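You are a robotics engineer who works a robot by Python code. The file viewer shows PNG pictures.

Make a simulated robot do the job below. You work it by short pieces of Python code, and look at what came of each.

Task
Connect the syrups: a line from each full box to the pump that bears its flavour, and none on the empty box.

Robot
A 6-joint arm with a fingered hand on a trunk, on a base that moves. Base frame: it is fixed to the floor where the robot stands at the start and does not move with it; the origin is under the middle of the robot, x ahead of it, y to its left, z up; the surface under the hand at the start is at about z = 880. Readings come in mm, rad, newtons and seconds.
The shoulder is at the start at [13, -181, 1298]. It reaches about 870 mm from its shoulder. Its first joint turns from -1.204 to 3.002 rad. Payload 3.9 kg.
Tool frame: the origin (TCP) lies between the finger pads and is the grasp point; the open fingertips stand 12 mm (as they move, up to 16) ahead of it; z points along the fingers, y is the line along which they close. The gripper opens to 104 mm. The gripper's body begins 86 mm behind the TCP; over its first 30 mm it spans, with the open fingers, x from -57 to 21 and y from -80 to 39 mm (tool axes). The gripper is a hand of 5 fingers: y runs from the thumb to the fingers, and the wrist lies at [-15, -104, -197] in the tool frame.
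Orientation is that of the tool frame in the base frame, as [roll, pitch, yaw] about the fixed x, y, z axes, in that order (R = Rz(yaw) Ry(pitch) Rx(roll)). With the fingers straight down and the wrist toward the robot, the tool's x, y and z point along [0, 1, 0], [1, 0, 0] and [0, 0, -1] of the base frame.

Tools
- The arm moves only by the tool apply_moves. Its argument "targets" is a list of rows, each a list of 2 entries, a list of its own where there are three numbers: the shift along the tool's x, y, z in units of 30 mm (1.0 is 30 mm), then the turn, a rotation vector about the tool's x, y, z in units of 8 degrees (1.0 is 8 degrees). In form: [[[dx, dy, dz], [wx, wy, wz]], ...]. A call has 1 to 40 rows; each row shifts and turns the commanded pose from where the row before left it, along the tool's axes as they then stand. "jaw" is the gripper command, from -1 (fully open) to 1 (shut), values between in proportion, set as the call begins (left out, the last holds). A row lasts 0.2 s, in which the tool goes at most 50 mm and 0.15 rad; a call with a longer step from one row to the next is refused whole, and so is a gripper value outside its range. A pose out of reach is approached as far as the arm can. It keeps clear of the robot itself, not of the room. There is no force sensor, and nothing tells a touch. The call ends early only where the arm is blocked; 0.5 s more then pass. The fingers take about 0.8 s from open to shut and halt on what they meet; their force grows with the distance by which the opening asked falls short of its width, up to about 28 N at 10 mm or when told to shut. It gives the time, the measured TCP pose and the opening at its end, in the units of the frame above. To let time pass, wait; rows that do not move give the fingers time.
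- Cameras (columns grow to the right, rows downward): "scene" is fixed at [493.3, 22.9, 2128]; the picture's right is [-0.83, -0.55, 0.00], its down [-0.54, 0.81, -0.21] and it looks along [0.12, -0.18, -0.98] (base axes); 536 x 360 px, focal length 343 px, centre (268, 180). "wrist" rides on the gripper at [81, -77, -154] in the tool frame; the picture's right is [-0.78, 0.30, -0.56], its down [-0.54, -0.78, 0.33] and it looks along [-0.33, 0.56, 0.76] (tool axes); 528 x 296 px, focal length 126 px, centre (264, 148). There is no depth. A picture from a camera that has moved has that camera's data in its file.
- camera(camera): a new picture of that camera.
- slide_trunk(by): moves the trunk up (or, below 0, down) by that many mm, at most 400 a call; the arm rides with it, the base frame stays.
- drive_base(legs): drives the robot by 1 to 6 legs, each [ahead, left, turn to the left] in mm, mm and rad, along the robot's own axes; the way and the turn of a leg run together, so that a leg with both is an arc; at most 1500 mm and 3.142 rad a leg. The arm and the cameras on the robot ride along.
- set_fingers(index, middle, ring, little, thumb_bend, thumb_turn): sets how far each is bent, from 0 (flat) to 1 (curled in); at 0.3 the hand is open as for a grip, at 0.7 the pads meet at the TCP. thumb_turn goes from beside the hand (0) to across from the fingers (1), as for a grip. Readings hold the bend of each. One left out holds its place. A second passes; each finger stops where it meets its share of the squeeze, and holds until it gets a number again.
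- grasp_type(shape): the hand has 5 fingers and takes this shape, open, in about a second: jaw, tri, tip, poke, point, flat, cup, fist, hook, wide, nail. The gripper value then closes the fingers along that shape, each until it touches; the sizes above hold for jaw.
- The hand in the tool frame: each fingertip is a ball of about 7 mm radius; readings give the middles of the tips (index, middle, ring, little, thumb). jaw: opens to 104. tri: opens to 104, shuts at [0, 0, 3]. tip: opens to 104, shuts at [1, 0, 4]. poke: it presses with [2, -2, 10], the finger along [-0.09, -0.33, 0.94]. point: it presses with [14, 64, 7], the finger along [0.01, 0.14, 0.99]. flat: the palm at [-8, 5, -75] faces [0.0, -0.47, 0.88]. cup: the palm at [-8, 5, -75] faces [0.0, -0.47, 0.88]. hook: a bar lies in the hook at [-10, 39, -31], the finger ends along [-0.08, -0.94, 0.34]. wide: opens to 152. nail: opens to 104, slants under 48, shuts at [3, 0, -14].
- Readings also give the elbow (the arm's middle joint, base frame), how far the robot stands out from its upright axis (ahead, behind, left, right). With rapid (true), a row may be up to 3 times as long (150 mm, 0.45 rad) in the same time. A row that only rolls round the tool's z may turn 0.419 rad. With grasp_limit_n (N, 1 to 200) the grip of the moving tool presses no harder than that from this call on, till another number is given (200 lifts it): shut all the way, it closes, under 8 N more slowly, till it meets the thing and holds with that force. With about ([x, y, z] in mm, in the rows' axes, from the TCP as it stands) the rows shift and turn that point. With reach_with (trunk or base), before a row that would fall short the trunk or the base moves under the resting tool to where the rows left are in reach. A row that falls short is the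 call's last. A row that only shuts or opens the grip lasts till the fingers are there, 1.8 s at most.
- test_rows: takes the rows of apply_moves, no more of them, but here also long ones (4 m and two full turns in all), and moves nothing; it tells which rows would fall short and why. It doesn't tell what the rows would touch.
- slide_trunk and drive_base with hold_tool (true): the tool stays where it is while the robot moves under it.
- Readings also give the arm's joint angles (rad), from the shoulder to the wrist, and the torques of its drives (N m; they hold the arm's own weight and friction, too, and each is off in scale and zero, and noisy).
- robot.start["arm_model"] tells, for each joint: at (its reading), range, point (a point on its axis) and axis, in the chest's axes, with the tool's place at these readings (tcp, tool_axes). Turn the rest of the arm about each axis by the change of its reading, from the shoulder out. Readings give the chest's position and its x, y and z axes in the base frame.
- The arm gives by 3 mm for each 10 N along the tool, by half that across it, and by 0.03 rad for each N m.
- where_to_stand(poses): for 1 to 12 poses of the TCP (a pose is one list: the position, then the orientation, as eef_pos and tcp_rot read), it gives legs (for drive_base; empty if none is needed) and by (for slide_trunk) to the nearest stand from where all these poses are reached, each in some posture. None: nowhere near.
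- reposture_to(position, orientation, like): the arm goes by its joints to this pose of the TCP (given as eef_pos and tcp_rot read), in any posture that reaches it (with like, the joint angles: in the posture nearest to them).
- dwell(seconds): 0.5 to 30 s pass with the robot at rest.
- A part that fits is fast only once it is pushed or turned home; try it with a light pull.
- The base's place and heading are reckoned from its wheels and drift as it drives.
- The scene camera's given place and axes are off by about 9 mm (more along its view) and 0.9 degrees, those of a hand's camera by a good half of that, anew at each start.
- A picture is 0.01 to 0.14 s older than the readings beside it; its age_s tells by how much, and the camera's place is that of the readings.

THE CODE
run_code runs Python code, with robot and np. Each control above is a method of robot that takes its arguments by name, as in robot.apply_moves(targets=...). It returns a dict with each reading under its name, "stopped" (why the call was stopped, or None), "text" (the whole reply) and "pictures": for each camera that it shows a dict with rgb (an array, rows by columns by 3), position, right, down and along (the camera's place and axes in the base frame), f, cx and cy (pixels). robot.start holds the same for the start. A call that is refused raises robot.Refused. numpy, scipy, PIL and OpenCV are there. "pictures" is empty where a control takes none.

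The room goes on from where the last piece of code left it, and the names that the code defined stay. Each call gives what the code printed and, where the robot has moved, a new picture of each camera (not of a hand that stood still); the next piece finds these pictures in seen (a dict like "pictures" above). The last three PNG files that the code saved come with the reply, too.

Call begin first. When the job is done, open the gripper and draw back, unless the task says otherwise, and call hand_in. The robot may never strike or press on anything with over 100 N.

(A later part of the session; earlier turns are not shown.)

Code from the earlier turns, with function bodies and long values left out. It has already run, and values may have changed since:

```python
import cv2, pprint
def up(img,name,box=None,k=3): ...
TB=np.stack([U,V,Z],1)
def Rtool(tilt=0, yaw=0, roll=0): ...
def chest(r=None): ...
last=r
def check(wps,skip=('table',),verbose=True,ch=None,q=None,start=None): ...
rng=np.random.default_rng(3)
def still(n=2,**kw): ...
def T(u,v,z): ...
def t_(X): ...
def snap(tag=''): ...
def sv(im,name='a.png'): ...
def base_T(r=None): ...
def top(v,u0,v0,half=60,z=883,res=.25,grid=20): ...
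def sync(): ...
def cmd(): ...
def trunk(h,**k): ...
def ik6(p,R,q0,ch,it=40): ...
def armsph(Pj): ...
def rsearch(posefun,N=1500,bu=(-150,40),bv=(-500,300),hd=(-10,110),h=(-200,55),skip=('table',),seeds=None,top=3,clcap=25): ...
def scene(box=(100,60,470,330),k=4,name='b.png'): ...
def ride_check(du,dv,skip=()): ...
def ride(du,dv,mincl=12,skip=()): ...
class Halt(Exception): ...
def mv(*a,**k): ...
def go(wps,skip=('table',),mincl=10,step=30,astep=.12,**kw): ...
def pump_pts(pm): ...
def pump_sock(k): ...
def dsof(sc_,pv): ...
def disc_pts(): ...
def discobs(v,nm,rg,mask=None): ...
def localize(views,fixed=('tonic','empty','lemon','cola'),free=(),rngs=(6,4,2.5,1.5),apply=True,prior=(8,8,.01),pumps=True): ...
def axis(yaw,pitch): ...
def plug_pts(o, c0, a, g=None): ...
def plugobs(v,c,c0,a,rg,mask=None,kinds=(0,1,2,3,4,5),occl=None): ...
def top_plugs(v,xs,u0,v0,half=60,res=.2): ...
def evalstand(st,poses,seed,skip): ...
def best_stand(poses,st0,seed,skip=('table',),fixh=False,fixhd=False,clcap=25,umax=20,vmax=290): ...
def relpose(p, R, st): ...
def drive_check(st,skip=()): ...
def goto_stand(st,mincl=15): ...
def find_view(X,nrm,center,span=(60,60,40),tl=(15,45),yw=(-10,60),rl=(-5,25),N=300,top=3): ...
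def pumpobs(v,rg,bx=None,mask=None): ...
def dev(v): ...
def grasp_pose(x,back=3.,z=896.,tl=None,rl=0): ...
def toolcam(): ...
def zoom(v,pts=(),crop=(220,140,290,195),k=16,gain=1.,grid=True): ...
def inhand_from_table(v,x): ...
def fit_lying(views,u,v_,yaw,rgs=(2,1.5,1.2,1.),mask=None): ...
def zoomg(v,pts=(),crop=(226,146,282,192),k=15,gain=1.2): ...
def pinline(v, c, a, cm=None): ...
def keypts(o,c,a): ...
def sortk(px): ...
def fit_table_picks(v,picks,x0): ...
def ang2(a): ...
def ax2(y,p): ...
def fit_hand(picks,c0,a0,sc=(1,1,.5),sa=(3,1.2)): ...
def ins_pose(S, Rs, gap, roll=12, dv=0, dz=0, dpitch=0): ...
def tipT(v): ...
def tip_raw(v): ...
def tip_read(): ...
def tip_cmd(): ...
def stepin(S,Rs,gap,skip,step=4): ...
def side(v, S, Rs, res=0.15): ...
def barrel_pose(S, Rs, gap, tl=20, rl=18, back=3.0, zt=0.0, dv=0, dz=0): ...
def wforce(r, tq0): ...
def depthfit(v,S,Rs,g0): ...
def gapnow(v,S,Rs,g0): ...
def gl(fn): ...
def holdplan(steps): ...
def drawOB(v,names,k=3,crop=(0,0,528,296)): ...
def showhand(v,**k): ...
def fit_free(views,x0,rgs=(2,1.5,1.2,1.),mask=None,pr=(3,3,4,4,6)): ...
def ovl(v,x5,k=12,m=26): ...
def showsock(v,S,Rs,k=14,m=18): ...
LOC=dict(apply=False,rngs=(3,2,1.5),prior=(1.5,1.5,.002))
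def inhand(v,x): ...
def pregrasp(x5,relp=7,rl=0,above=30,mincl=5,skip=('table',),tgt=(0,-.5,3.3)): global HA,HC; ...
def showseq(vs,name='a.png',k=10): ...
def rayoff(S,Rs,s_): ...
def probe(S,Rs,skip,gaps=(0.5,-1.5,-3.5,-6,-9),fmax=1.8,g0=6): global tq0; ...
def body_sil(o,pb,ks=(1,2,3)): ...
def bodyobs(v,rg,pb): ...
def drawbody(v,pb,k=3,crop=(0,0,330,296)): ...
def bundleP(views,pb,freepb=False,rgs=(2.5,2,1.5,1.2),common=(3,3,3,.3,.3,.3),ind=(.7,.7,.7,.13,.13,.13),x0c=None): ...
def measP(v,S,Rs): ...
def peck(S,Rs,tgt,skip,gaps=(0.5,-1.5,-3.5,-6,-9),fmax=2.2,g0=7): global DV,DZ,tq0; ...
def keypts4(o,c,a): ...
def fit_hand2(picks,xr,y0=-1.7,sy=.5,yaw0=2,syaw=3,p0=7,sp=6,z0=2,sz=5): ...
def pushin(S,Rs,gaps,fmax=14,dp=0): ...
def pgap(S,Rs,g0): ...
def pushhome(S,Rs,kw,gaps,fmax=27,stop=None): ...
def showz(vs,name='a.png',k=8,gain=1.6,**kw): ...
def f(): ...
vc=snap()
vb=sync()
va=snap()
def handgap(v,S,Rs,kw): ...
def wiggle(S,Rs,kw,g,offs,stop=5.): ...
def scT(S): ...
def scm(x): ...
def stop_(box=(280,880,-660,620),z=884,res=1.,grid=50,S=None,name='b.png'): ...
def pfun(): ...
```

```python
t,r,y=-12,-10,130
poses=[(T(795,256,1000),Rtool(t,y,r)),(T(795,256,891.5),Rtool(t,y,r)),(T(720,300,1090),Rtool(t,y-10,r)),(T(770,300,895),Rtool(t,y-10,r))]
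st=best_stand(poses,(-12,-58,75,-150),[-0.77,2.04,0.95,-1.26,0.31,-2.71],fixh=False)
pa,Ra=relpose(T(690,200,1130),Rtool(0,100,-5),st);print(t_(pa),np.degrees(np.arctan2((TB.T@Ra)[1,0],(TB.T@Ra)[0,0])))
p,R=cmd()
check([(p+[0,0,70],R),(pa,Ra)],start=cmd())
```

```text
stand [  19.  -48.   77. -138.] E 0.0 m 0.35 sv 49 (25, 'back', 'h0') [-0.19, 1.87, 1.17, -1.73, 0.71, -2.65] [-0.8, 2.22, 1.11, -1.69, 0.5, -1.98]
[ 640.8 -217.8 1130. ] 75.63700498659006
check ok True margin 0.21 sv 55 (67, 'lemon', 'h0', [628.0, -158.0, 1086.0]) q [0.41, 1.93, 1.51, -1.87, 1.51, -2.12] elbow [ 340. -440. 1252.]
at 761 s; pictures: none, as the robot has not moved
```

```python
st=np.array([10,-50,76,-140.])
pa,Ra=relpose(T(690,200,1140),Rtool(0,100,-5),st)
p,R=cmd()
go([(p+[0,0,70],R),(pa,Ra)],jaw=.55)
trunk(-140);sync()
goto_stand(st);sync()
v=snap();localize([v]);sync()
print(t_(cmd()[0]))
sv(top(v,750,200,150,883,.3,20),'a.png')
```

```text
check ok True margin 0.21 sv 73 (67, 'lemon', 'h0', [628.0, -158.0, 1086.0]) q [0.32, 2.02, 1.45, -1.77, 1.42, -2.13] elbow [ 335. -428. 1277.]
t 764.9 stopped None T [ 648.1 -212.5 1142.6] w 23.0 q [0.312, 2.04, 0.0, 1.461, -1.756, 1.414, -2.122] elbowT [ 330.9 -430.9 1283.1]
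   dev [-2.  -0.2  2.6] tq [9.26, 18.47, -0.38, -1.78, -0.22, -0.33, 0.03]
t 765.9 stopped None T [ 649.5 -210.5 1161.2] w 23.0 q [0.253, 2.066, 0.0, 1.443, -1.726, 1.384, -2.114] elbowT [ 329.6 -427.7 1311.9]
drive clearance (52, 'rack', 'h11')
t 768.9 stopped None T [ 686.3  196.9 1163.2] w 23.0 q [0.255, 2.066, 0.0, 1.443, -1.726, 1.386, -2.114] elbowT [ 476.9 -129.3 1311.5]
base [  6.3 -59.7  75.8]
loc n 105 med 0.19 corr [-1.8  2.1] yaw 0.18 {}
[ 684.6  198.  1162. ]
at 769 s; pictures: scene, wrist, a.png
```

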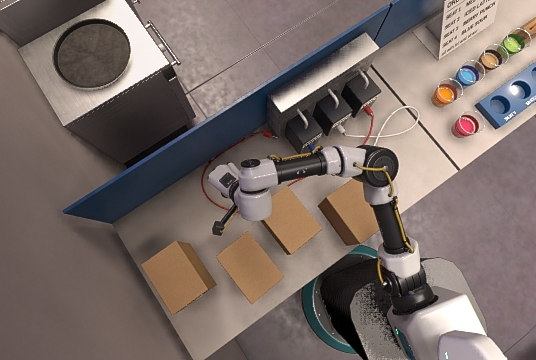

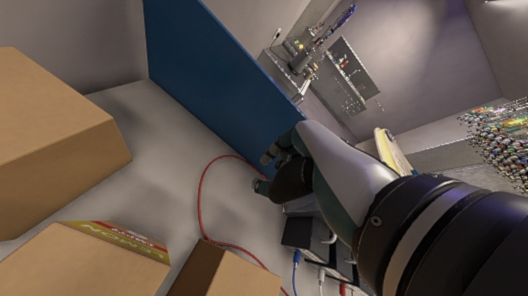

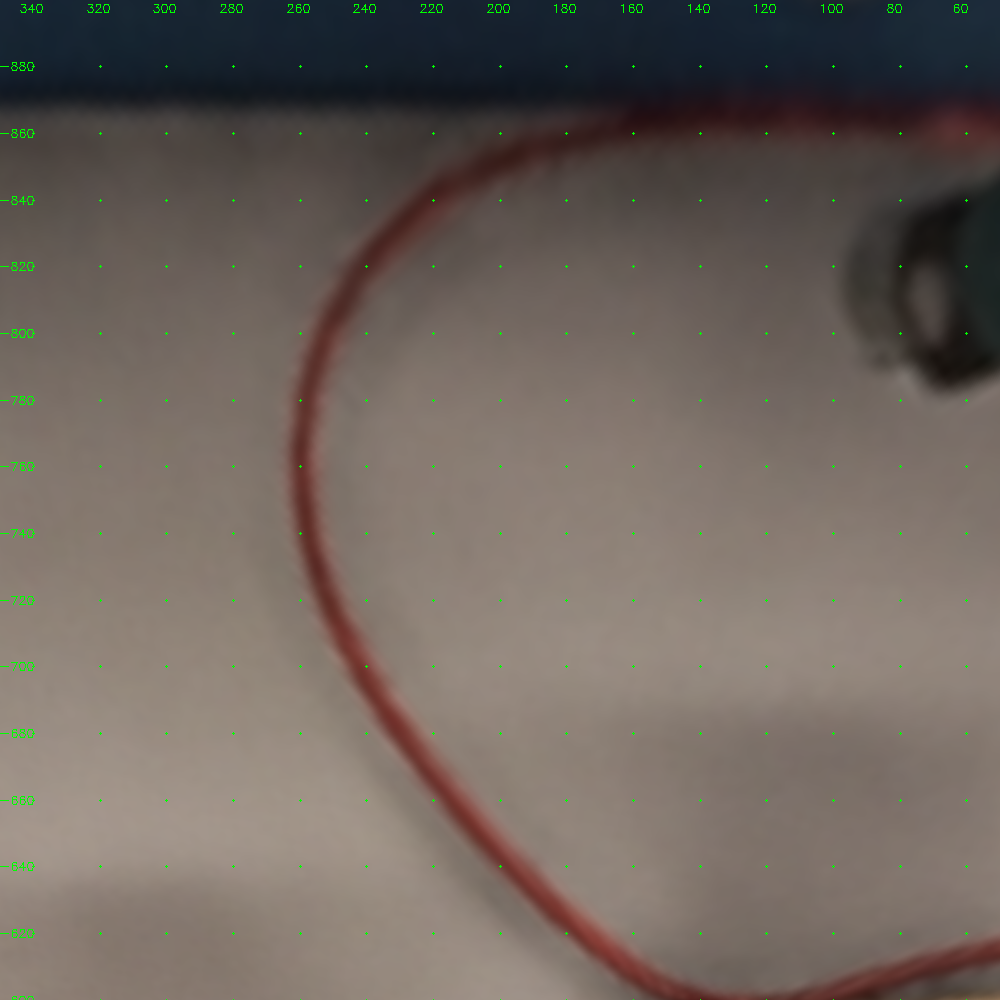

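```python
up(v['rgb'],'b.png',(60,200,200,296),7)
t,r,y=-12,-10,133
go([(T(770,240,1090),Rtool(t/2,120,r)),(T(798,252,990),Rtool(t,y,r)),(T(798,252,925),Rtool(t,y,r))],jaw=.55)
v=snap();localize([v],**LOC);print(dev(v),last['fingertips'])
im=top(v,798,252,60,883,.12,10);sv(im,'a.png')
```

```text
check ok True margin 0.21 sv 46 (22, 'back', 'h0', [798.0, 252.0, 990.0]) q [-0.54, 1.95, 1.08, -1.52, 0.42, -2.67] elbow [ 515.  -42. 1232.]
t 772.1 stopped None T [797.7 253.6 925.6] w 23.0 q [-0.515, 1.953, 0.0, 1.096, -1.557, 0.431, -2.642] elbowT [ 513.1  -39.5 1234.9]
   dev [-0.3  1.6  0.6] tq [13.23, 18.47, -0.47, -2.74, 0.37, -0.51, 0.1]
loc n 5 med 0.07 corr [-0.  -1.1] yaw -0.01 {}
(array([ 0.7, -1.1, -1.6]), array([0.2, 0.1, 0.1])) [[-0.1, 17.8, 3.4], [-9.3, -3.7, -46.9], [-24.3, -6.5, -56.0], [-37.0, -7.8, -62.2], [-1.0, -19.0, 3.3]]
at 772 s; pictures: scene, wrist, b.png, a.png
```

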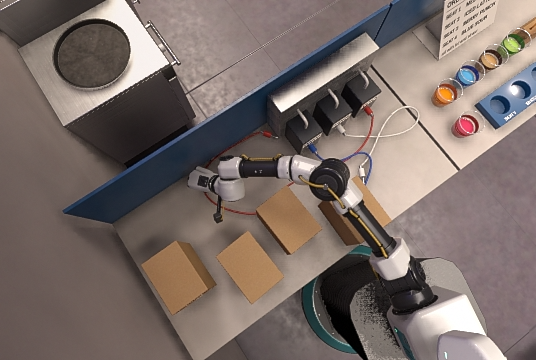

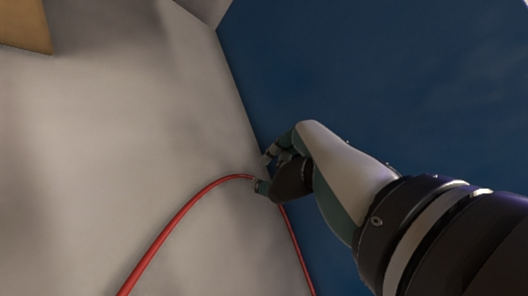

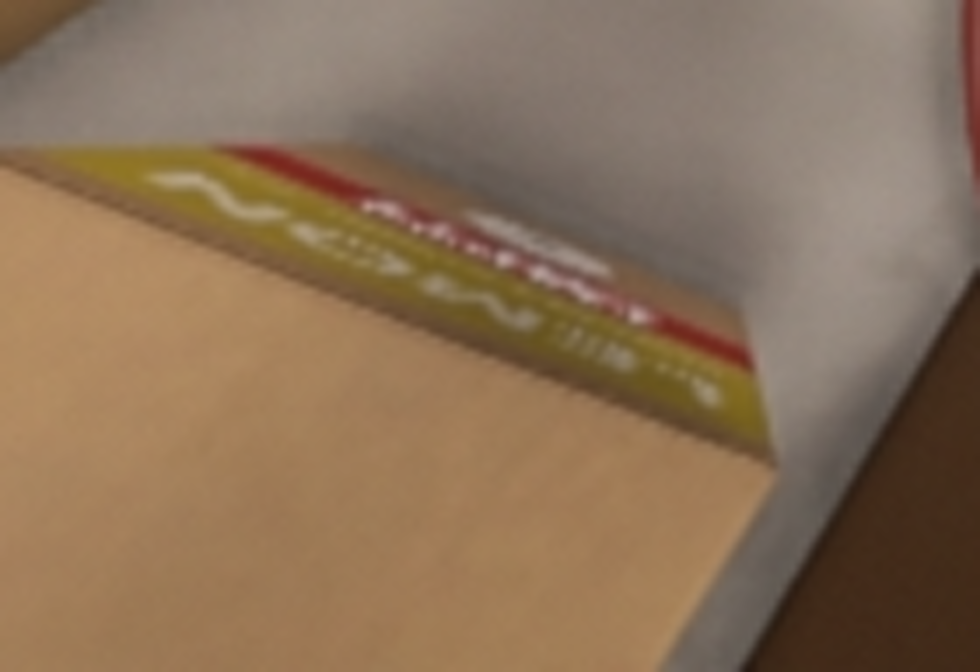

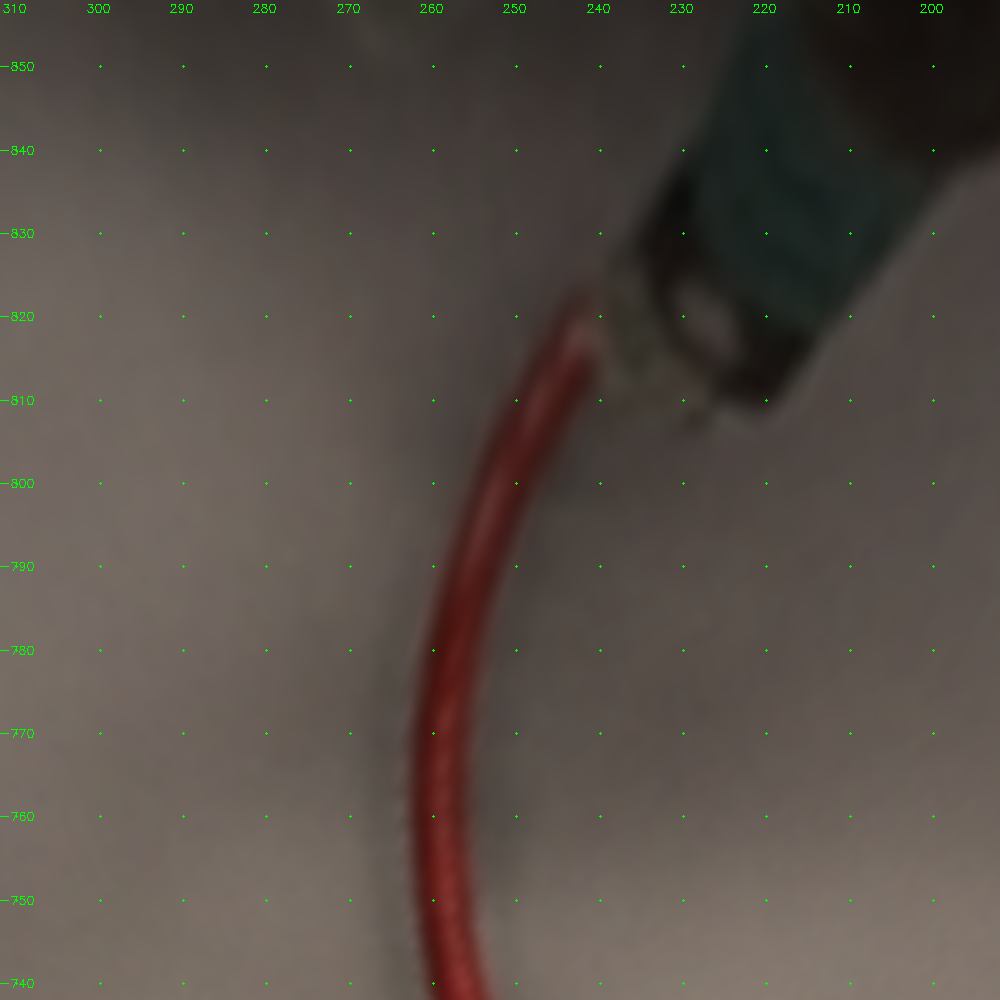

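```python
t,r,y=-12,-5,137
go([(T(797,252.5,905),Rtool(t,y,r))],jaw=.64,step=10)
go([(T(797,252.5,892),Rtool(t,y,r))],step=5)
va=snap()
still(5,jaw=1,grasp_limit_n=13)
vb=snap()
go([(T(790,256,930),Rtool(t,y,r))],step=10)
vc=snap();print(last['fingertips'])
sv(np.hstack([cv2.resize(w['rgb'][120:220,200:320],None,fx=4,fy=4,interpolation=cv2.INTER_CUBIC) for w in (va,vb,vc)]),'a.png')
```

```text
check ok False margin 0.00 sv 43 (18, 'back', 'h0', [797.0, 252.0, 905.0]) q [-0.66, 1.96, 1.0, -1.14, 0.38, -3.0] elbow [ 518.  -30. 1222.]
Traceback (most recent call last):
  File "code220", line 2, in <module>
    go([(T(797,252.5,905),Rtool(t,y,r))],jaw=.64,step=10)
    ~~^^^^^^^^^^^^^^^^^^^^^^^^^^^^^^^^^^^^^^^^^^^^^^^^^^^
  File "code69", line 10, in go
    if not ok or cl[0]<mincl or sm<12: raise Halt('own check')
                                       ^^^^^^^^^^^^^^^^^^^^^^^
Halt: own check
at 772 s; pictures: none, as the robot has not moved
```

```python
t,r,y=-12,-9,132
go([(T(797,252.5,905),Rtool(t,y,r))],jaw=.64,step=10)
go([(T(797,252.5,892.5),Rtool(t,y,r))],step=5)
va=snap()
still(5,jaw=1,grasp_limit_n=13)
vb=snap()
go([(T(790,256,930),Rtool(t,y,r))],step=10)
vc=snap();print(last['fingertips'])
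sv(np.hstack([cv2.resize(w['rgb'][120:220,200:320],None,fx=4,fy=4,interpolation=cv2.INTER_CUBIC) for w in (va,vb,vc)]),'a.png')
```

```text
check ok True margin 0.36 sv 45 (22, 'back', 'h0', [797.0, 252.0, 915.0]) q [-0.63, 1.98, 1.06, -1.49, 0.38, -2.62] elbow [ 516.  -28. 1230.]
t 773.2 stopped None T [796.9 254.8 904.3] w 16.5 q [-0.606, 1.986, 0.0, 1.079, -1.534, 0.393, -2.588] elbowT [ 514.   -32.2 1233.9]
   dev [-0.1  2.3 -0.7] tq [13.7, 17.68, -0.52, -3.2, 0.36, -0.49, -0.04]
check ok True margin 0.40 sv 42 (22, 'back', 'h0', [797.0, 252.0, 892.0]) q [-0.68, 2.0, 1.05, -1.47, 0.35, -2.6] elbow [ 516.  -21. 1227.]
t 774.4 stopped None T [795.6 254.7 895.5] w 20.1 q [-0.654, 2.0, 0.0, 1.068, -1.515, 0.361, -2.571] elbowT [ 514.3  -24.1 1230.7]
   dev [-1.4  2.2  3. ] tq [12.62, 13.8, -0.39, -2.48, 0.23, -0.21, -0.03]
t 776.5 stopped None T [796.9 255.3 894.5] w 0.0 q [-0.656, 2.002, 0.0, 1.066, -1.513, 0.358, -2.571] elbowT [ 514.3  -24.1 1230.7]
check ok True margin 0.37 sv 47 (26, 'back', 'h0', [793.0, 254.0, 911.0]) q [-0.51, 1.97, 1.1, -1.55, 0.47, -2.63] elbow [ 513.  -39. 1237.]
t 777.9 stopped None T [789.3 256.8 929.8] w 0.0 q [-0.501, 1.976, 0.0, 1.121, -1.585, 0.476, -2.588] elbowT [ 514.3  -40.8 1242.1]
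   dev [-0.7  0.8 -0.2] tq [13.42, 18.32, -0.41, -3.15, 0.29, -0.6, -0.01]
[[1.9, 2.6, 3.4], [-8.6, -3.1, -57.3], [-25.5, -5.5, -64.2], [-36.8, -5.5, -69.7], [-3.1, -1.6, 1.8]]
at 778 s; pictures: scene, wrist, a.png
```

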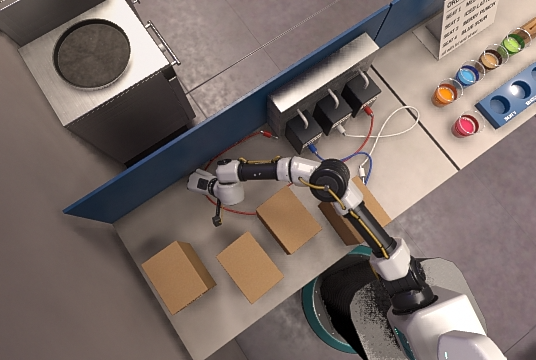

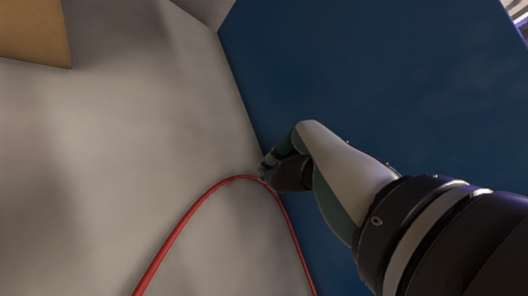

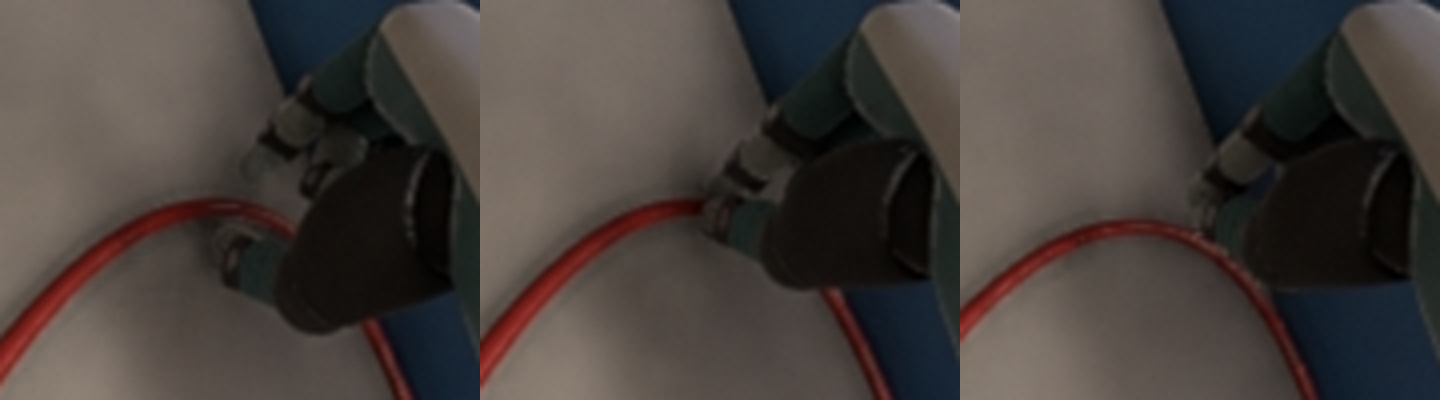

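```python
still(3,jaw=.66,grasp_limit_n=200)
for t in (-12,-20,-28):
  for y in (115,122,130):
    for r in (0,):
        print(t,y,r,end=' ');check([(T(797,252,915),Rtool(t,y,r)),(T(797,252,892),Rtool(t,y,r))],start=cmd())
v=snap();sv(top(v,798,252,60,883,.2,10),'a.png')
```

```text
t 779.2 stopped None T [789.6 257.  929.9] w 17.9 q [-0.501, 1.977, 0.0, 1.121, -1.585, 0.475, -2.588] elbowT [ 514.3  -40.8 1242.1]
-12 115 0 check ok True margin 0.27 sv 53 (16, 'back', 'h0', [797.0, 252.0, 915.0]) q [-0.88, 2.15, 0.86, -1.11, 0.59, -2.58] elbow [ 503.   35. 1226.]
-12 122 0 check ok True margin 0.25 sv 53 (16, 'back', 'h0', [797.0, 252.0, 915.0]) q [-0.84, 2.11, 0.89, -1.08, 0.53, -2.75] elbow [ 507.   20. 1225.]
-12 130 0 check ok True margin 0.02 sv 49 (15, 'back', 'h0', [797.0, 252.0, 915.0]) q [-0.81, 2.06, 0.91, -0.99, 0.47, -2.99] elbow [ 512.    4. 1221.]
-20 115 0 check ok True margin 0.20 sv 55 (20, 'back', 'h0', [797.0, 252.0, 915.0]) q [-0.95, 2.23, 0.82, -1.18, 0.66, -2.52] elbow [ 494.   61. 1225.]
-20 122 0 check ok True margin 0.26 sv 55 (20, 'back', 'h0', [797.0, 252.0, 915.0]) q [-0.89, 2.19, 0.87, -1.21, 0.59, -2.63] elbow [ 498.   45. 1229.]
-20 130 0 check ok True margin 0.19 sv 53 (20, 'back', 'h0', [797.0, 252.0, 915.0]) q [-0.84, 2.13, 0.92, -1.21, 0.51, -2.79] elbow [ 504.   27. 1230.]
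-28 115 0 check ok True margin 0.13 sv 56 (23, 'cola', 'h8', [797.0, 252.0, 915.0]) q [-1.02, 2.3, 0.77, -1.24, 0.74, -2.5] elbow [ 484.   86. 1219.]
-28 122 0 check ok True margin 0.20 sv 56 (25, 'back', 'h0', [797.0, 252.0, 915.0]) q [-0.95, 2.26, 0.85, -1.32, 0.66, -2.54] elbow [ 489.   71. 1228.]
-28 130 0 check ok True margin 0.27 sv 54 (26, 'back', 'h0', [797.0, 252.0, 915.0]) q [-0.89, 2.21, 0.93, -1.38, 0.56, -2.63] elbow [ 495.   52. 1235.]
at 779 s; pictures: scene, wrist, a.png
```

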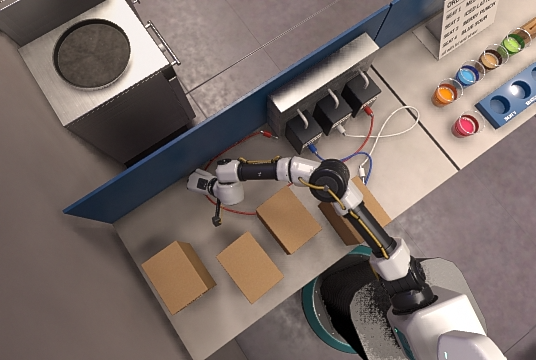

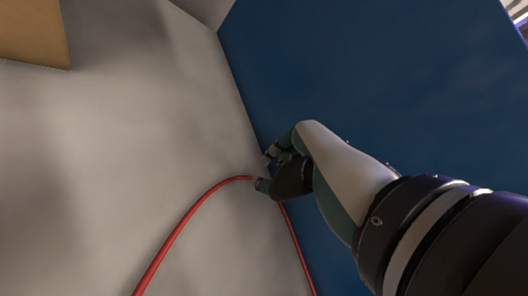

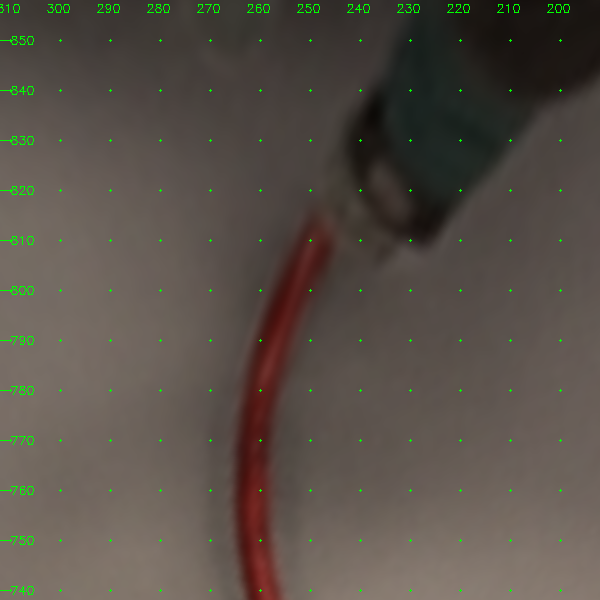

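```python
t,r,y=-16,0,126
go([(T(799,252,925),Rtool(t,y,r)),(T(799,252,903),Rtool(t,y,r))],step=10)
go([(T(799,252,891.5),Rtool(t,y,r))],step=5)
va=snap();print(last['fingertips'])
still(5,jaw=1,grasp_limit_n=13)
vb=snap();print(last['fingertips'])
go([(T(792,256,930),Rtool(t,y,r))],step=10)
vc=snap();print(last['fingertips'])
sv(np.hstack([cv2.resize(w['rgb'][120:220,200:320],None,fx=4,fy=4,interpolation=cv2.INTER_CUBIC) for w in (va,vb,vc)]),'a.png')
```

```text
check ok True margin 0.19 sv 54 (16, 'back', 'h0', [799.0, 252.0, 925.0]) q [-0.82, 2.12, 0.89, -1.13, 0.54, -2.8] elbow [ 505.   21. 1231.]
t 780.6 stopped None T [798.8 254.3 901.6] w 17.9 q [-0.798, 2.126, 0.0, 0.916, -1.178, 0.55, -2.752] elbowT [ 506.2   19.5 1235.7]
   dev [-0.2  2.3 -1.4] tq [16.83, 13.98, -0.56, -4.19, 0.33, -0.56, -0.02]
check ok True margin 0.21 sv 54 (16, 'back', 'h0', [799.0, 252.0, 892.0]) q [-0.85, 2.12, 0.89, -1.12, 0.52, -2.79] elbow [ 506.   25. 1226.]
t 781.6 stopped None T [798.9 254.9 892. ] w 18.4 q [-0.831, 2.131, 0.0, 0.909, -1.161, 0.527, -2.749] elbowT [ 502.9   23.2 1230.7]
   dev [-0.1  2.9  0.5] tq [14.87, 12.56, -0.58, -3.72, 0.31, -0.44, -0.01]
[[1.5, 16.4, 3.6], [-8.4, -4.0, -47.1], [-24.1, -6.7, -55.1], [-36.6, -7.8, -61.7], [-1.3, -15.7, 3.3]]
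t 783.5 stopped None T [798.9 254.8 894.6] w 0.0 q [-0.831, 2.131, 0.0, 0.906, -1.161, 0.524, -2.751] elbowT [ 502.9   23.2 1230.7]
[[2.1, 6.0, 5.6], [-8.7, -4.4, -54.8], [-24.9, -6.6, -62.4], [-36.0, -7.2, -67.8], [0.0, -4.6, 2.8]]
check ok True margin 0.22 sv 57 (19, 'back', 'h0', [795.0, 254.0, 911.0]) q [-0.72, 2.12, 0.93, -1.2, 0.61, -2.77] elbow [ 503.   14. 1246.]
t 784.8 stopped None T [792.2 257.1 930.5] w 0.0 q [-0.703, 2.128, 0.0, 0.953, -1.241, 0.614, -2.733] elbowT [ 500.9    9.4 1250.4]
   dev [0.2 1.1 0.5] tq [16.55, 15.65, -0.41, -4.12, 0.42, -0.46, 0.0]
[[2.3, 4.7, 4.2], [-7.7, -2.2, -59.0], [-25.0, -3.9, -65.9], [-36.5, -5.5, -70.0], [-0.2, -5.6, 3.8]]
at 785 s; pictures: scene, wrist, a.png
```

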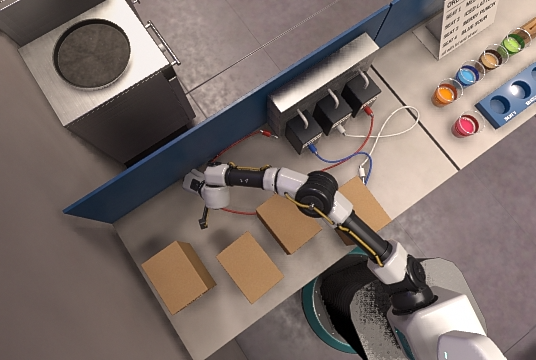

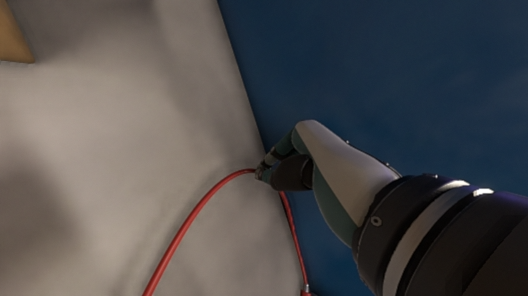

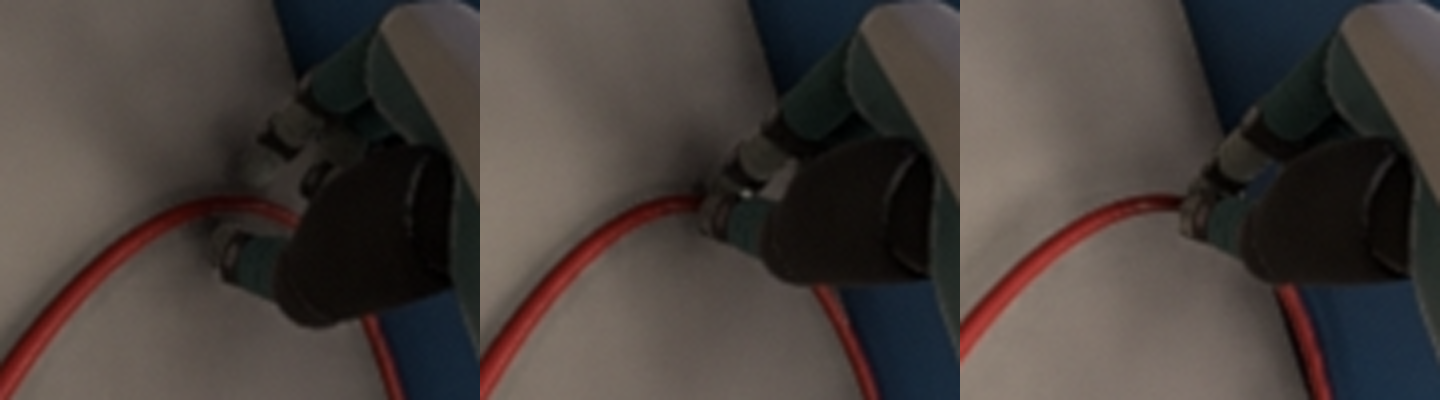

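```python
go([(T(765,275,1010),Rtool(-12,120,-5)),(T(720,300,1090),Rtool(-8,112,-8))],step=15)
print(last['fingertips']);_=stop_((280,880,-300,620),res=.9)
```

```text
check ok True margin 0.27 sv 64 (29, 'back', 'h0', [787.0, 260.0, 946.0]) q [-0.33, 2.29, 1.17, -1.46, 0.92, -2.24] elbow [ 463.   -5. 1337.]
t 787.9 stopped None T [ 719.   302.1 1091.1] w 0.0 q [-0.33, 2.311, 0.0, 1.187, -1.461, 0.929, -2.222] elbowT [ 459.6   -4.2 1339.5]
   dev [-1.   2.1  1.1] tq [16.95, 16.3, -0.4, -3.61, -0.08, -0.3, 0.01]
[[1.6, 2.0, 3.4], [-8.0, -4.4, -47.6], [-25.0, -6.6, -56.1], [-36.9, -8.3, -62.4], [-1.9, -7.2, 3.8]]
at 789 s; pictures: scene, wrist, b.png
```

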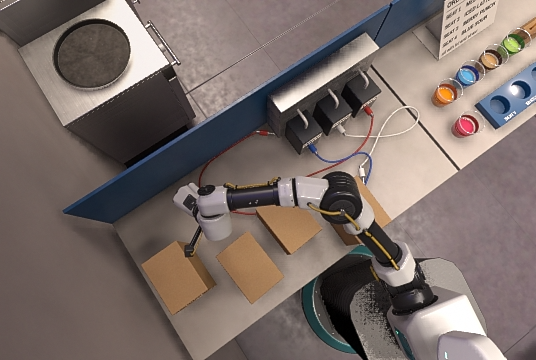

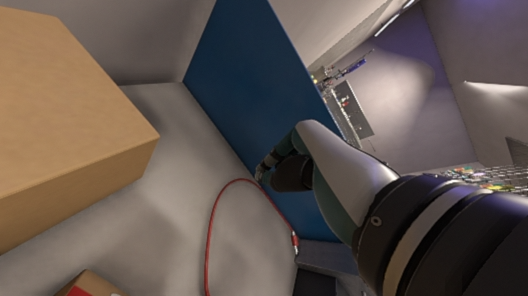

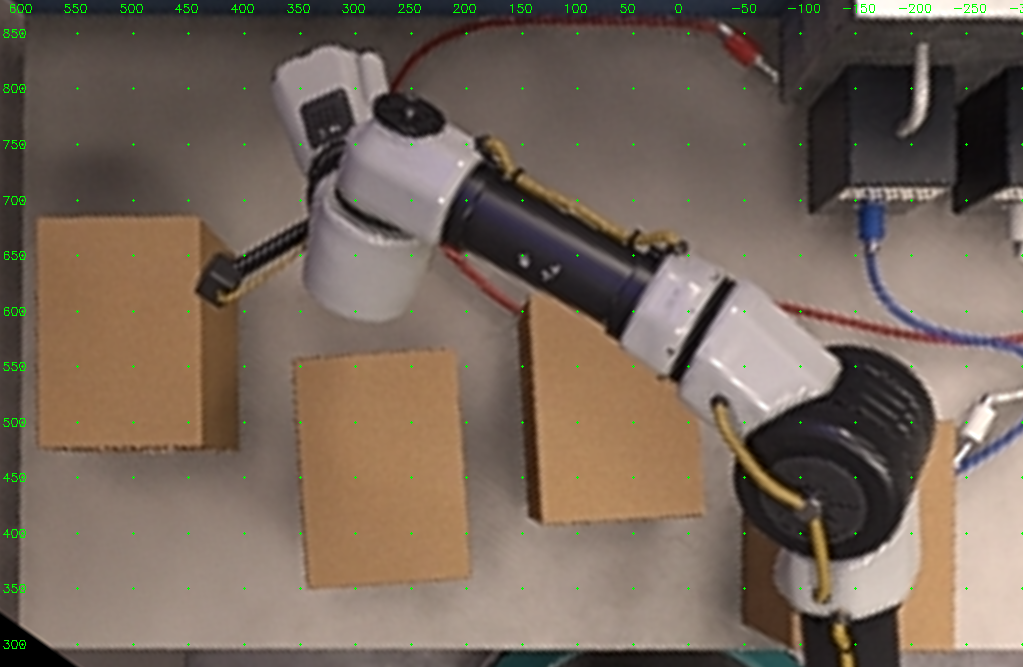

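```python
im=stop_(S=robot.start['pictures']['scene'],name='a.png')
still(3,jaw=.6,grasp_limit_n=200)
```

```text
t 792.3 stopped None T [ 718.9  302.  1091.3] w 17.6 q [-0.33, 2.311, 0.0, 1.187, -1.461, 0.929, -2.224] elbowT [ 459.5   -5.3 1340.3]
at 792 s; pictures: scene, wrist, a.png
```

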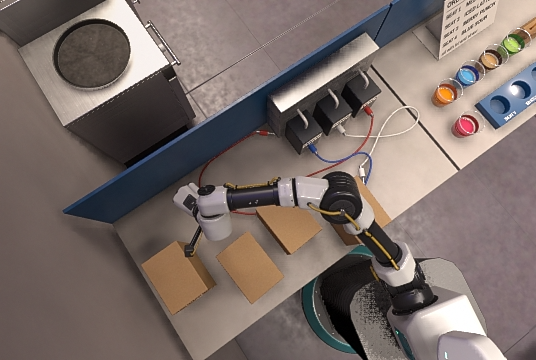

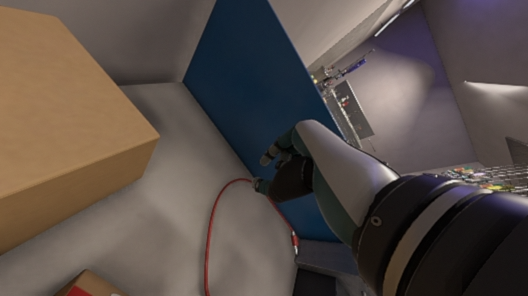

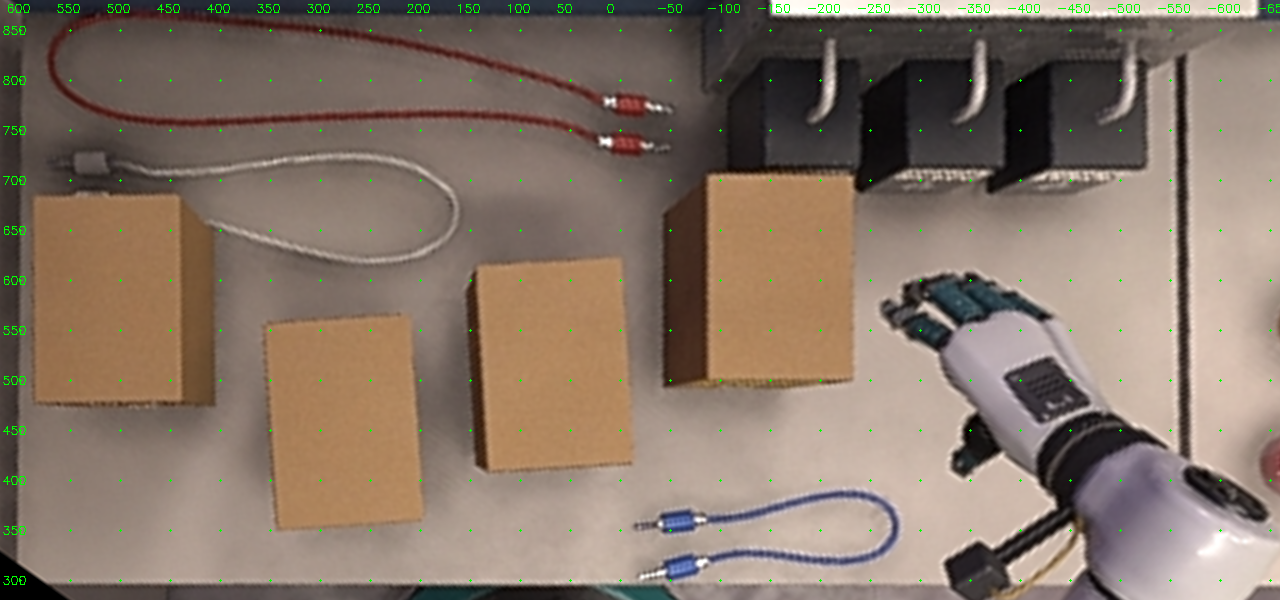

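```python
v=snap();localize([v],**LOC);sv(top(v,798,252,60,883,.2,10),'a.png')
s0=(T(799,252,892),Rtool(-16,126,0));q0,_,_=ik6(*s0,[-0.831,2.131,0.909,-1.161,0.527,-2.749],chest())
for P_e,t,y in [((720,320),0,112),((720,320),10,112),((740,350),5,100),((700,330),15,100),((700,330),10,85),((690,340),15,70),((760,380),0,90),((720,370),10,70)]:
    print(P_e,t,y,end=' ');check([(T(*P_e,892),Rtool(t,y,0))],start=s0,q=q0)
```

```text
loc n 38 med 0.17 corr [-0.1 -1.6] yaw -0.11 {}
(720, 320) 0 112 check ok True margin 0.30 sv 57 (10, 'cola', 'h8', [720.0, 320.0, 892.0]) q [-0.8, 2.23, 1.07, -1.19, 0.53, -2.22] elbow [ 490.   49. 1252.]
(720, 320) 10 112 check ok True margin 0.27 sv 54 (25, 'back', 'h0', [788.0, 262.0, 892.0]) q [-0.73, 2.11, 1.12, -1.14, 0.41, -2.27] elbow [ 503.   14. 1242.]
(740, 350) 5 100 check ok True margin 0.19 sv 56 (-23, 'cola', 'h8', [740.0, 350.0, 892.0]) q [-0.96, 2.32, 0.88, -0.96, 0.56, -2.13] elbow [ 480.   86. 1232.]
(700, 330) 15 100 check ok True margin 0.31 sv 56 (-3, 'empty', 'w1', [700.0, 330.0, 892.0]) q [-0.71, 2.19, 1.21, -1.43, 0.46, -1.7] elbow [ 494.   30. 1259.]
(700, 330) 10 85 check ok True margin 0.23 sv 57 (-19, 'empty', 'w1', [700.0, 330.0, 892.0]) q [-0.81, 2.33, 1.14, -1.36, 0.67, -1.47] elbow [ 473.   76. 1265.]
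(690, 340) 15 70 check ok True margin 0.14 sv 57 (-41, 'empty', 'w1', [690.0, 340.0, 892.0]) q [-0.86, 2.42, 1.13, -1.35, 0.77, -1.13] elbow [ 458.  102. 1267.]
(760, 380) 0 90 check ok False margin 0.00 sv 40 (-12, 'cola', 'h8', [777.0, 323.0, 892.0]) q [-1.15, 2.46, 0.41, -0.66, 0.85, -2.2] elbow [ 458.  134. 1200.]
(720, 370) 10 70 check ok True margin 0.08 sv 56 (-21, 'cola', 'h8', [754.0, 319.0, 892.0]) q [-1.07, 2.49, 0.77, -1.0, 0.85, -1.49] elbow [ 450.  137. 1224.]
at 792 s; pictures: a.png
```

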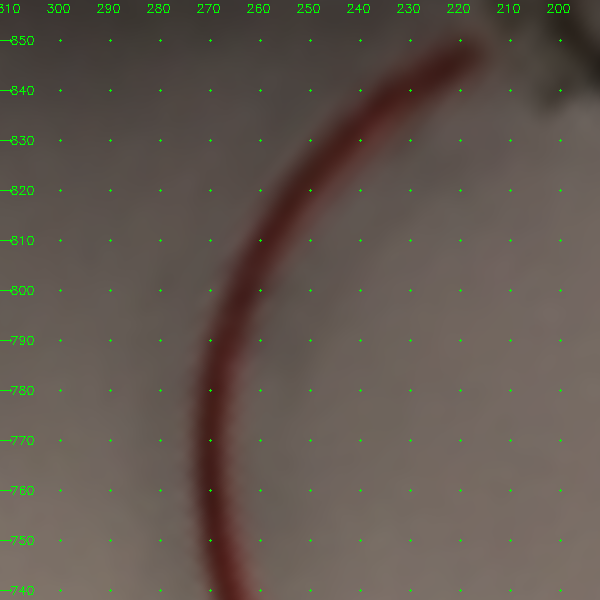

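```python
t,r,y=-12,0,126
go([(T(770,275,1030),Rtool(-10,120,-5)),(T(797,262.5,940),Rtool(t,y,r)),(T(797,262.5,903),Rtool(t,y,r))],step=20,jaw=.66)
go([(T(797,262.5,890.5),Rtool(t,y,r))],step=5)
va=snap();print(last['fingertips'])
still(5,jaw=1,grasp_limit_n=13)
vb=snap();print(last['fingertips'])
go([(T(790,267,895),Rtool(t,y,r)),(T(755,295,895),Rtool(-2,118,0)),(T(715,320,895),Rtool(10,112,0))],step=10)
vc=snap();print(last['fingertips'])
sv(np.hstack([cv2.resize(w['rgb'][120:220,200:320],None,fx=4,fy=4,interpolation=cv2.INTER_CUBIC) for w in (va,vb,vc)]),'a.png')
_=stop_((280,880,-300,620),res=.9)
```

```text
check ok True margin 0.11 sv 53 (15, 'back', 'h0', [797.0, 262.0, 940.0]) q [-0.83, 2.11, 0.87, -0.99, 0.52, -2.89] elbow [ 506.   20. 1226.]
t 795.3 stopped None T [796.9 265.6 904.7] w 15.8 q [-0.812, 2.115, 0.0, 0.89, -1.028, 0.525, -2.854] elbowT [ 505.6   17.4 1232.2]
   dev [-0.1  3.1  1.7] tq [17.44, 12.96, -0.39, -3.85, 0.35, -0.6, 0.04]
check ok True margin 0.13 sv 52 (15, 'back', 'h0', [797.0, 262.0, 890.0]) q [-0.87, 2.11, 0.87, -0.98, 0.49, -2.88] elbow [ 508.   24. 1222.]
t 796.2 stopped None T [797.4 263.2 892.7] w 15.9 q [-0.853, 2.121, 0.0, 0.881, -1.0, 0.497, -2.855] elbowT [ 505.    21.3 1222.5]
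   dev [0.4 0.7 2.2] tq [14.19, 12.36, -0.39, -3.32, 0.48, -0.4, -0.02]
[[0.0, 15.8, 3.6], [-8.0, -4.4, -47.6], [-25.0, -6.6, -56.1], [-36.9, -8.3, -62.4], [-1.0, -17.2, 3.3]]
t 797.7 stopped None T [797.2 266.8 894. ] w 0.0 q [-0.853, 2.122, 0.0, 0.88, -0.997, 0.496, -2.859] elbowT [ 505.9   22.3 1226.6]
[[1.1, 7.3, 5.0], [-7.8, -3.5, -52.2], [-23.5, -6.4, -59.5], [-35.7, -7.7, -64.5], [0.5, -6.0, 3.9]]
check ok True margin 0.16 sv 54 (22, 'back', 'h0', [790.0, 267.0, 895.0]) q [-0.71, 2.12, 1.13, -1.18, 0.42, -2.23] elbow [ 502.   12. 1245.]
t 800.6 stopped None T [714.7 322.2 896.6] w 0.0 q [-0.702, 2.128, 0.0, 1.15, -1.206, 0.429, -2.203] elbowT [ 502.    10.4 1249.4]
   dev [-0.3  2.2  1.6] tq [15.3, 13.01, -0.4, -2.51, 0.56, -0.37, -0.07]
[[2.3, 1.8, 4.1], [-8.1, -1.8, -59.0], [-24.9, -3.6, -65.9], [-37.5, -6.3, -69.9], [-1.9, -3.3, 2.3]]
at 801 s; pictures: scene, wrist, a.png, b.png
```

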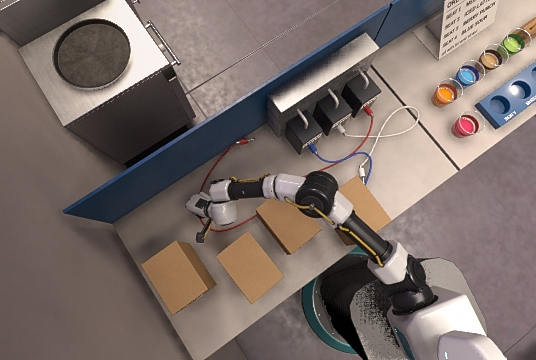

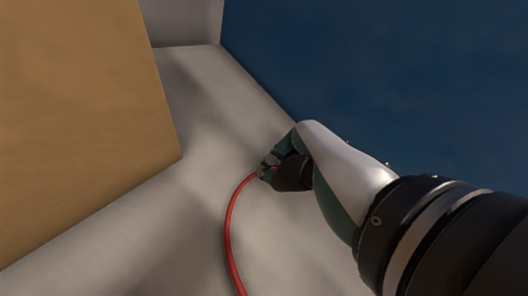

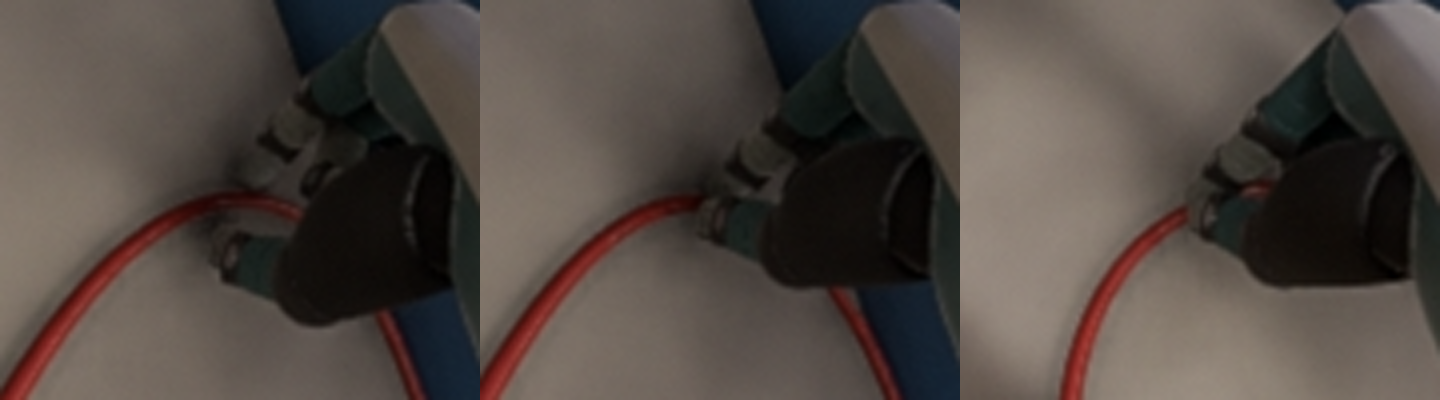

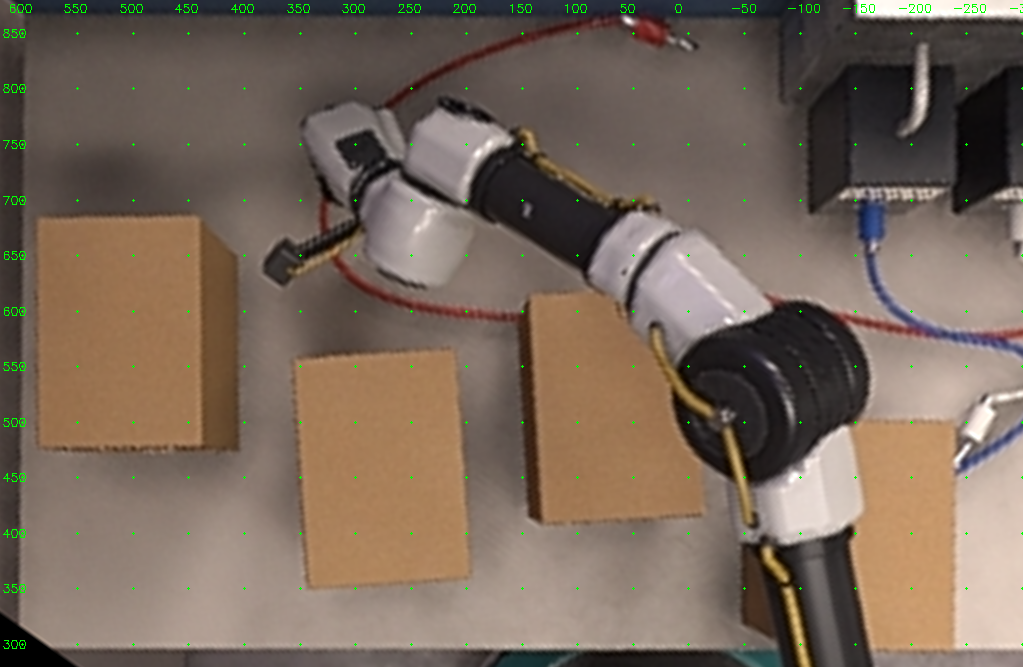

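```python
go([(T(715,320,920),Rtool(10,112,0))],step=6)
vd=snap();print(last['fingertips'])
sv(np.hstack([cv2.resize(w['rgb'][120:220,200:320],None,fx=5,fy=5,interpolation=cv2.INTER_CUBIC) for w in (vc,vd)]),'a.png')
```

```text
check ok True margin 0.45 sv 58 (29, 'empty', 'w1', [715.0, 320.0, 908.0]) q [-0.63, 2.11, 1.15, -1.21, 0.48, -2.24] elbow [ 502.    2. 1254.]
t 801.9 stopped None T [713.4 321.8 920.1] w 0.0 q [-0.627, 2.119, 0.0, 1.162, -1.227, 0.489, -2.217] elbowT [ 500.3   -0.1 1258.7]
   dev [-1.6  1.8  0.1] tq [15.79, 15.05, -0.47, -3.24, 0.47, -0.54, -0.05]
[[2.5, 0.1, 2.8], [-8.1, -1.8, -59.0], [-24.9, -3.6, -65.9], [-36.7, -5.5, -71.3], [-3.0, -1.8, 2.0]]
at 802 s; pictures: scene, wrist, a.png
```

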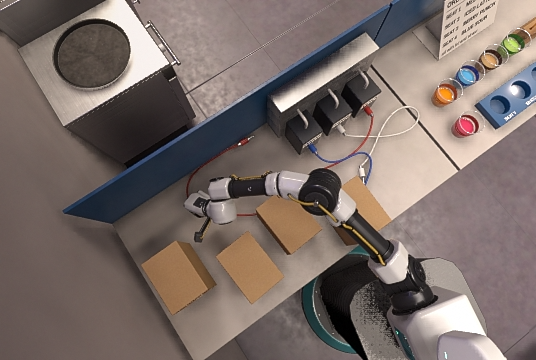

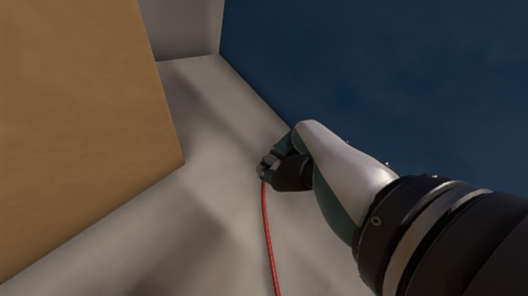

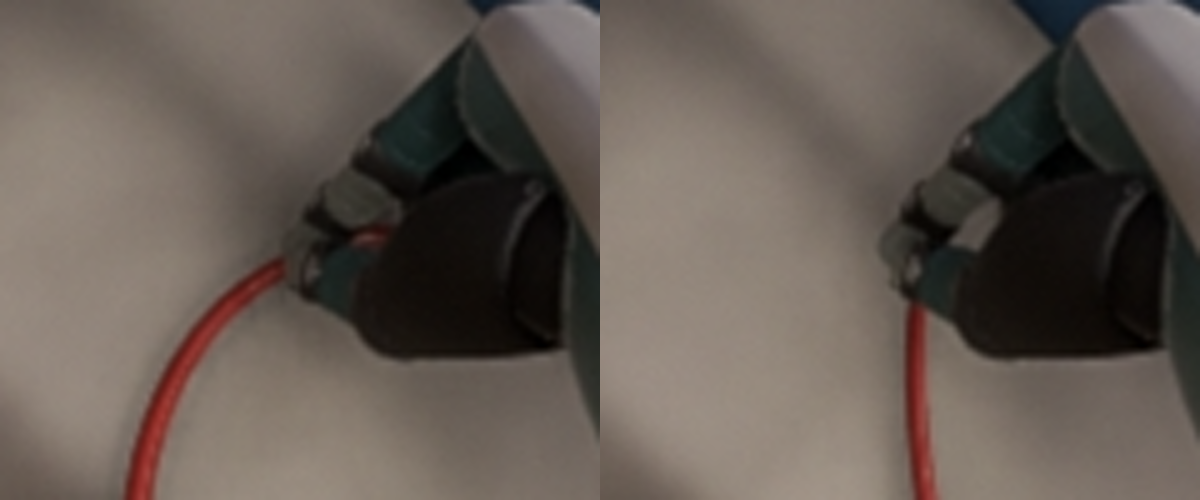

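```python
go([(T(725,270,1060),Rtool(0,100,-8)),(T(730,120,1120),Rtool(0,80,0))],step=20,jaw=.5,grasp_limit_n=200)
v=snap();localize([v]);sync();sv(top(v,760,100,200,885,.4,20),'a.png')
_=stop_((280,880,-300,620),res=.9)
```

```text
check ok False margin 0.17 sv 0 (38, 'empty', 'w1', [716.0, 314.0, 938.0]) q [0.64, 1.67, 1.38, -2.23, 1.84, -2.13] elbow [ 516. -132. 1193.]
Traceback (most recent call last):
  File "code229", line 1, in <module>
    go([(T(725,270,1060),Rtool(0,100,-8)),(T(730,120,1120),Rtool(0,80,0))],step=20,jaw=.5,grasp_limit_n=200)
    ~~^^^^^^^^^^^^^^^^^^^^^^^^^^^^^^^^^^^^^^^^^^^^^^^^^^^^^^^^^^^^^^^^^^^^^^^^^^^^^^^^^^^^^^^^^^^^^^^^^^^^^^
  File "code69", line 10, in go
    if not ok or cl[0]<mincl or sm<12: raise Halt('own check')
                                       ^^^^^^^^^^^^^^^^^^^^^^^
Halt: own check
at 802 s; pictures: none, as the robot has not moved
```

```python
go([(T(725,270,1060),Rtool(0,100,-8)),(T(735,210,1090),Rtool(0,80,-5))],step=20,jaw=.5,grasp_limit_n=200)
v=snap();localize([v]);sync();sv(top(v,760,100,200,885,.4,20),'a.png')
_=stop_((280,880,-300,620),res=.9)
```

```text
check ok True margin 0.39 sv 67 (38, 'empty', 'w1', [716.0, 314.0, 938.0]) q [-0.15, 2.15, 1.23, -1.66, 1.29, -1.8] elbow [ 481.  -55. 1319.]
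t 804.8 stopped None T [ 731.8  210.5 1090. ] w 24.8 q [-0.157, 2.173, 0.0, 1.239, -1.642, 1.297, -1.787] elbowT [ 475.9  -55.2 1324.2]
   dev [-3.2  0.5  0. ] tq [13.48, 18.14, -0.51, -2.88, -0.29, -0.13, -0.06]
loc n 48 med 0.12 corr [ 1.3 -0.6] yaw 0.07 {}
at 805 s; pictures: scene, wrist, a.png, b.png
```

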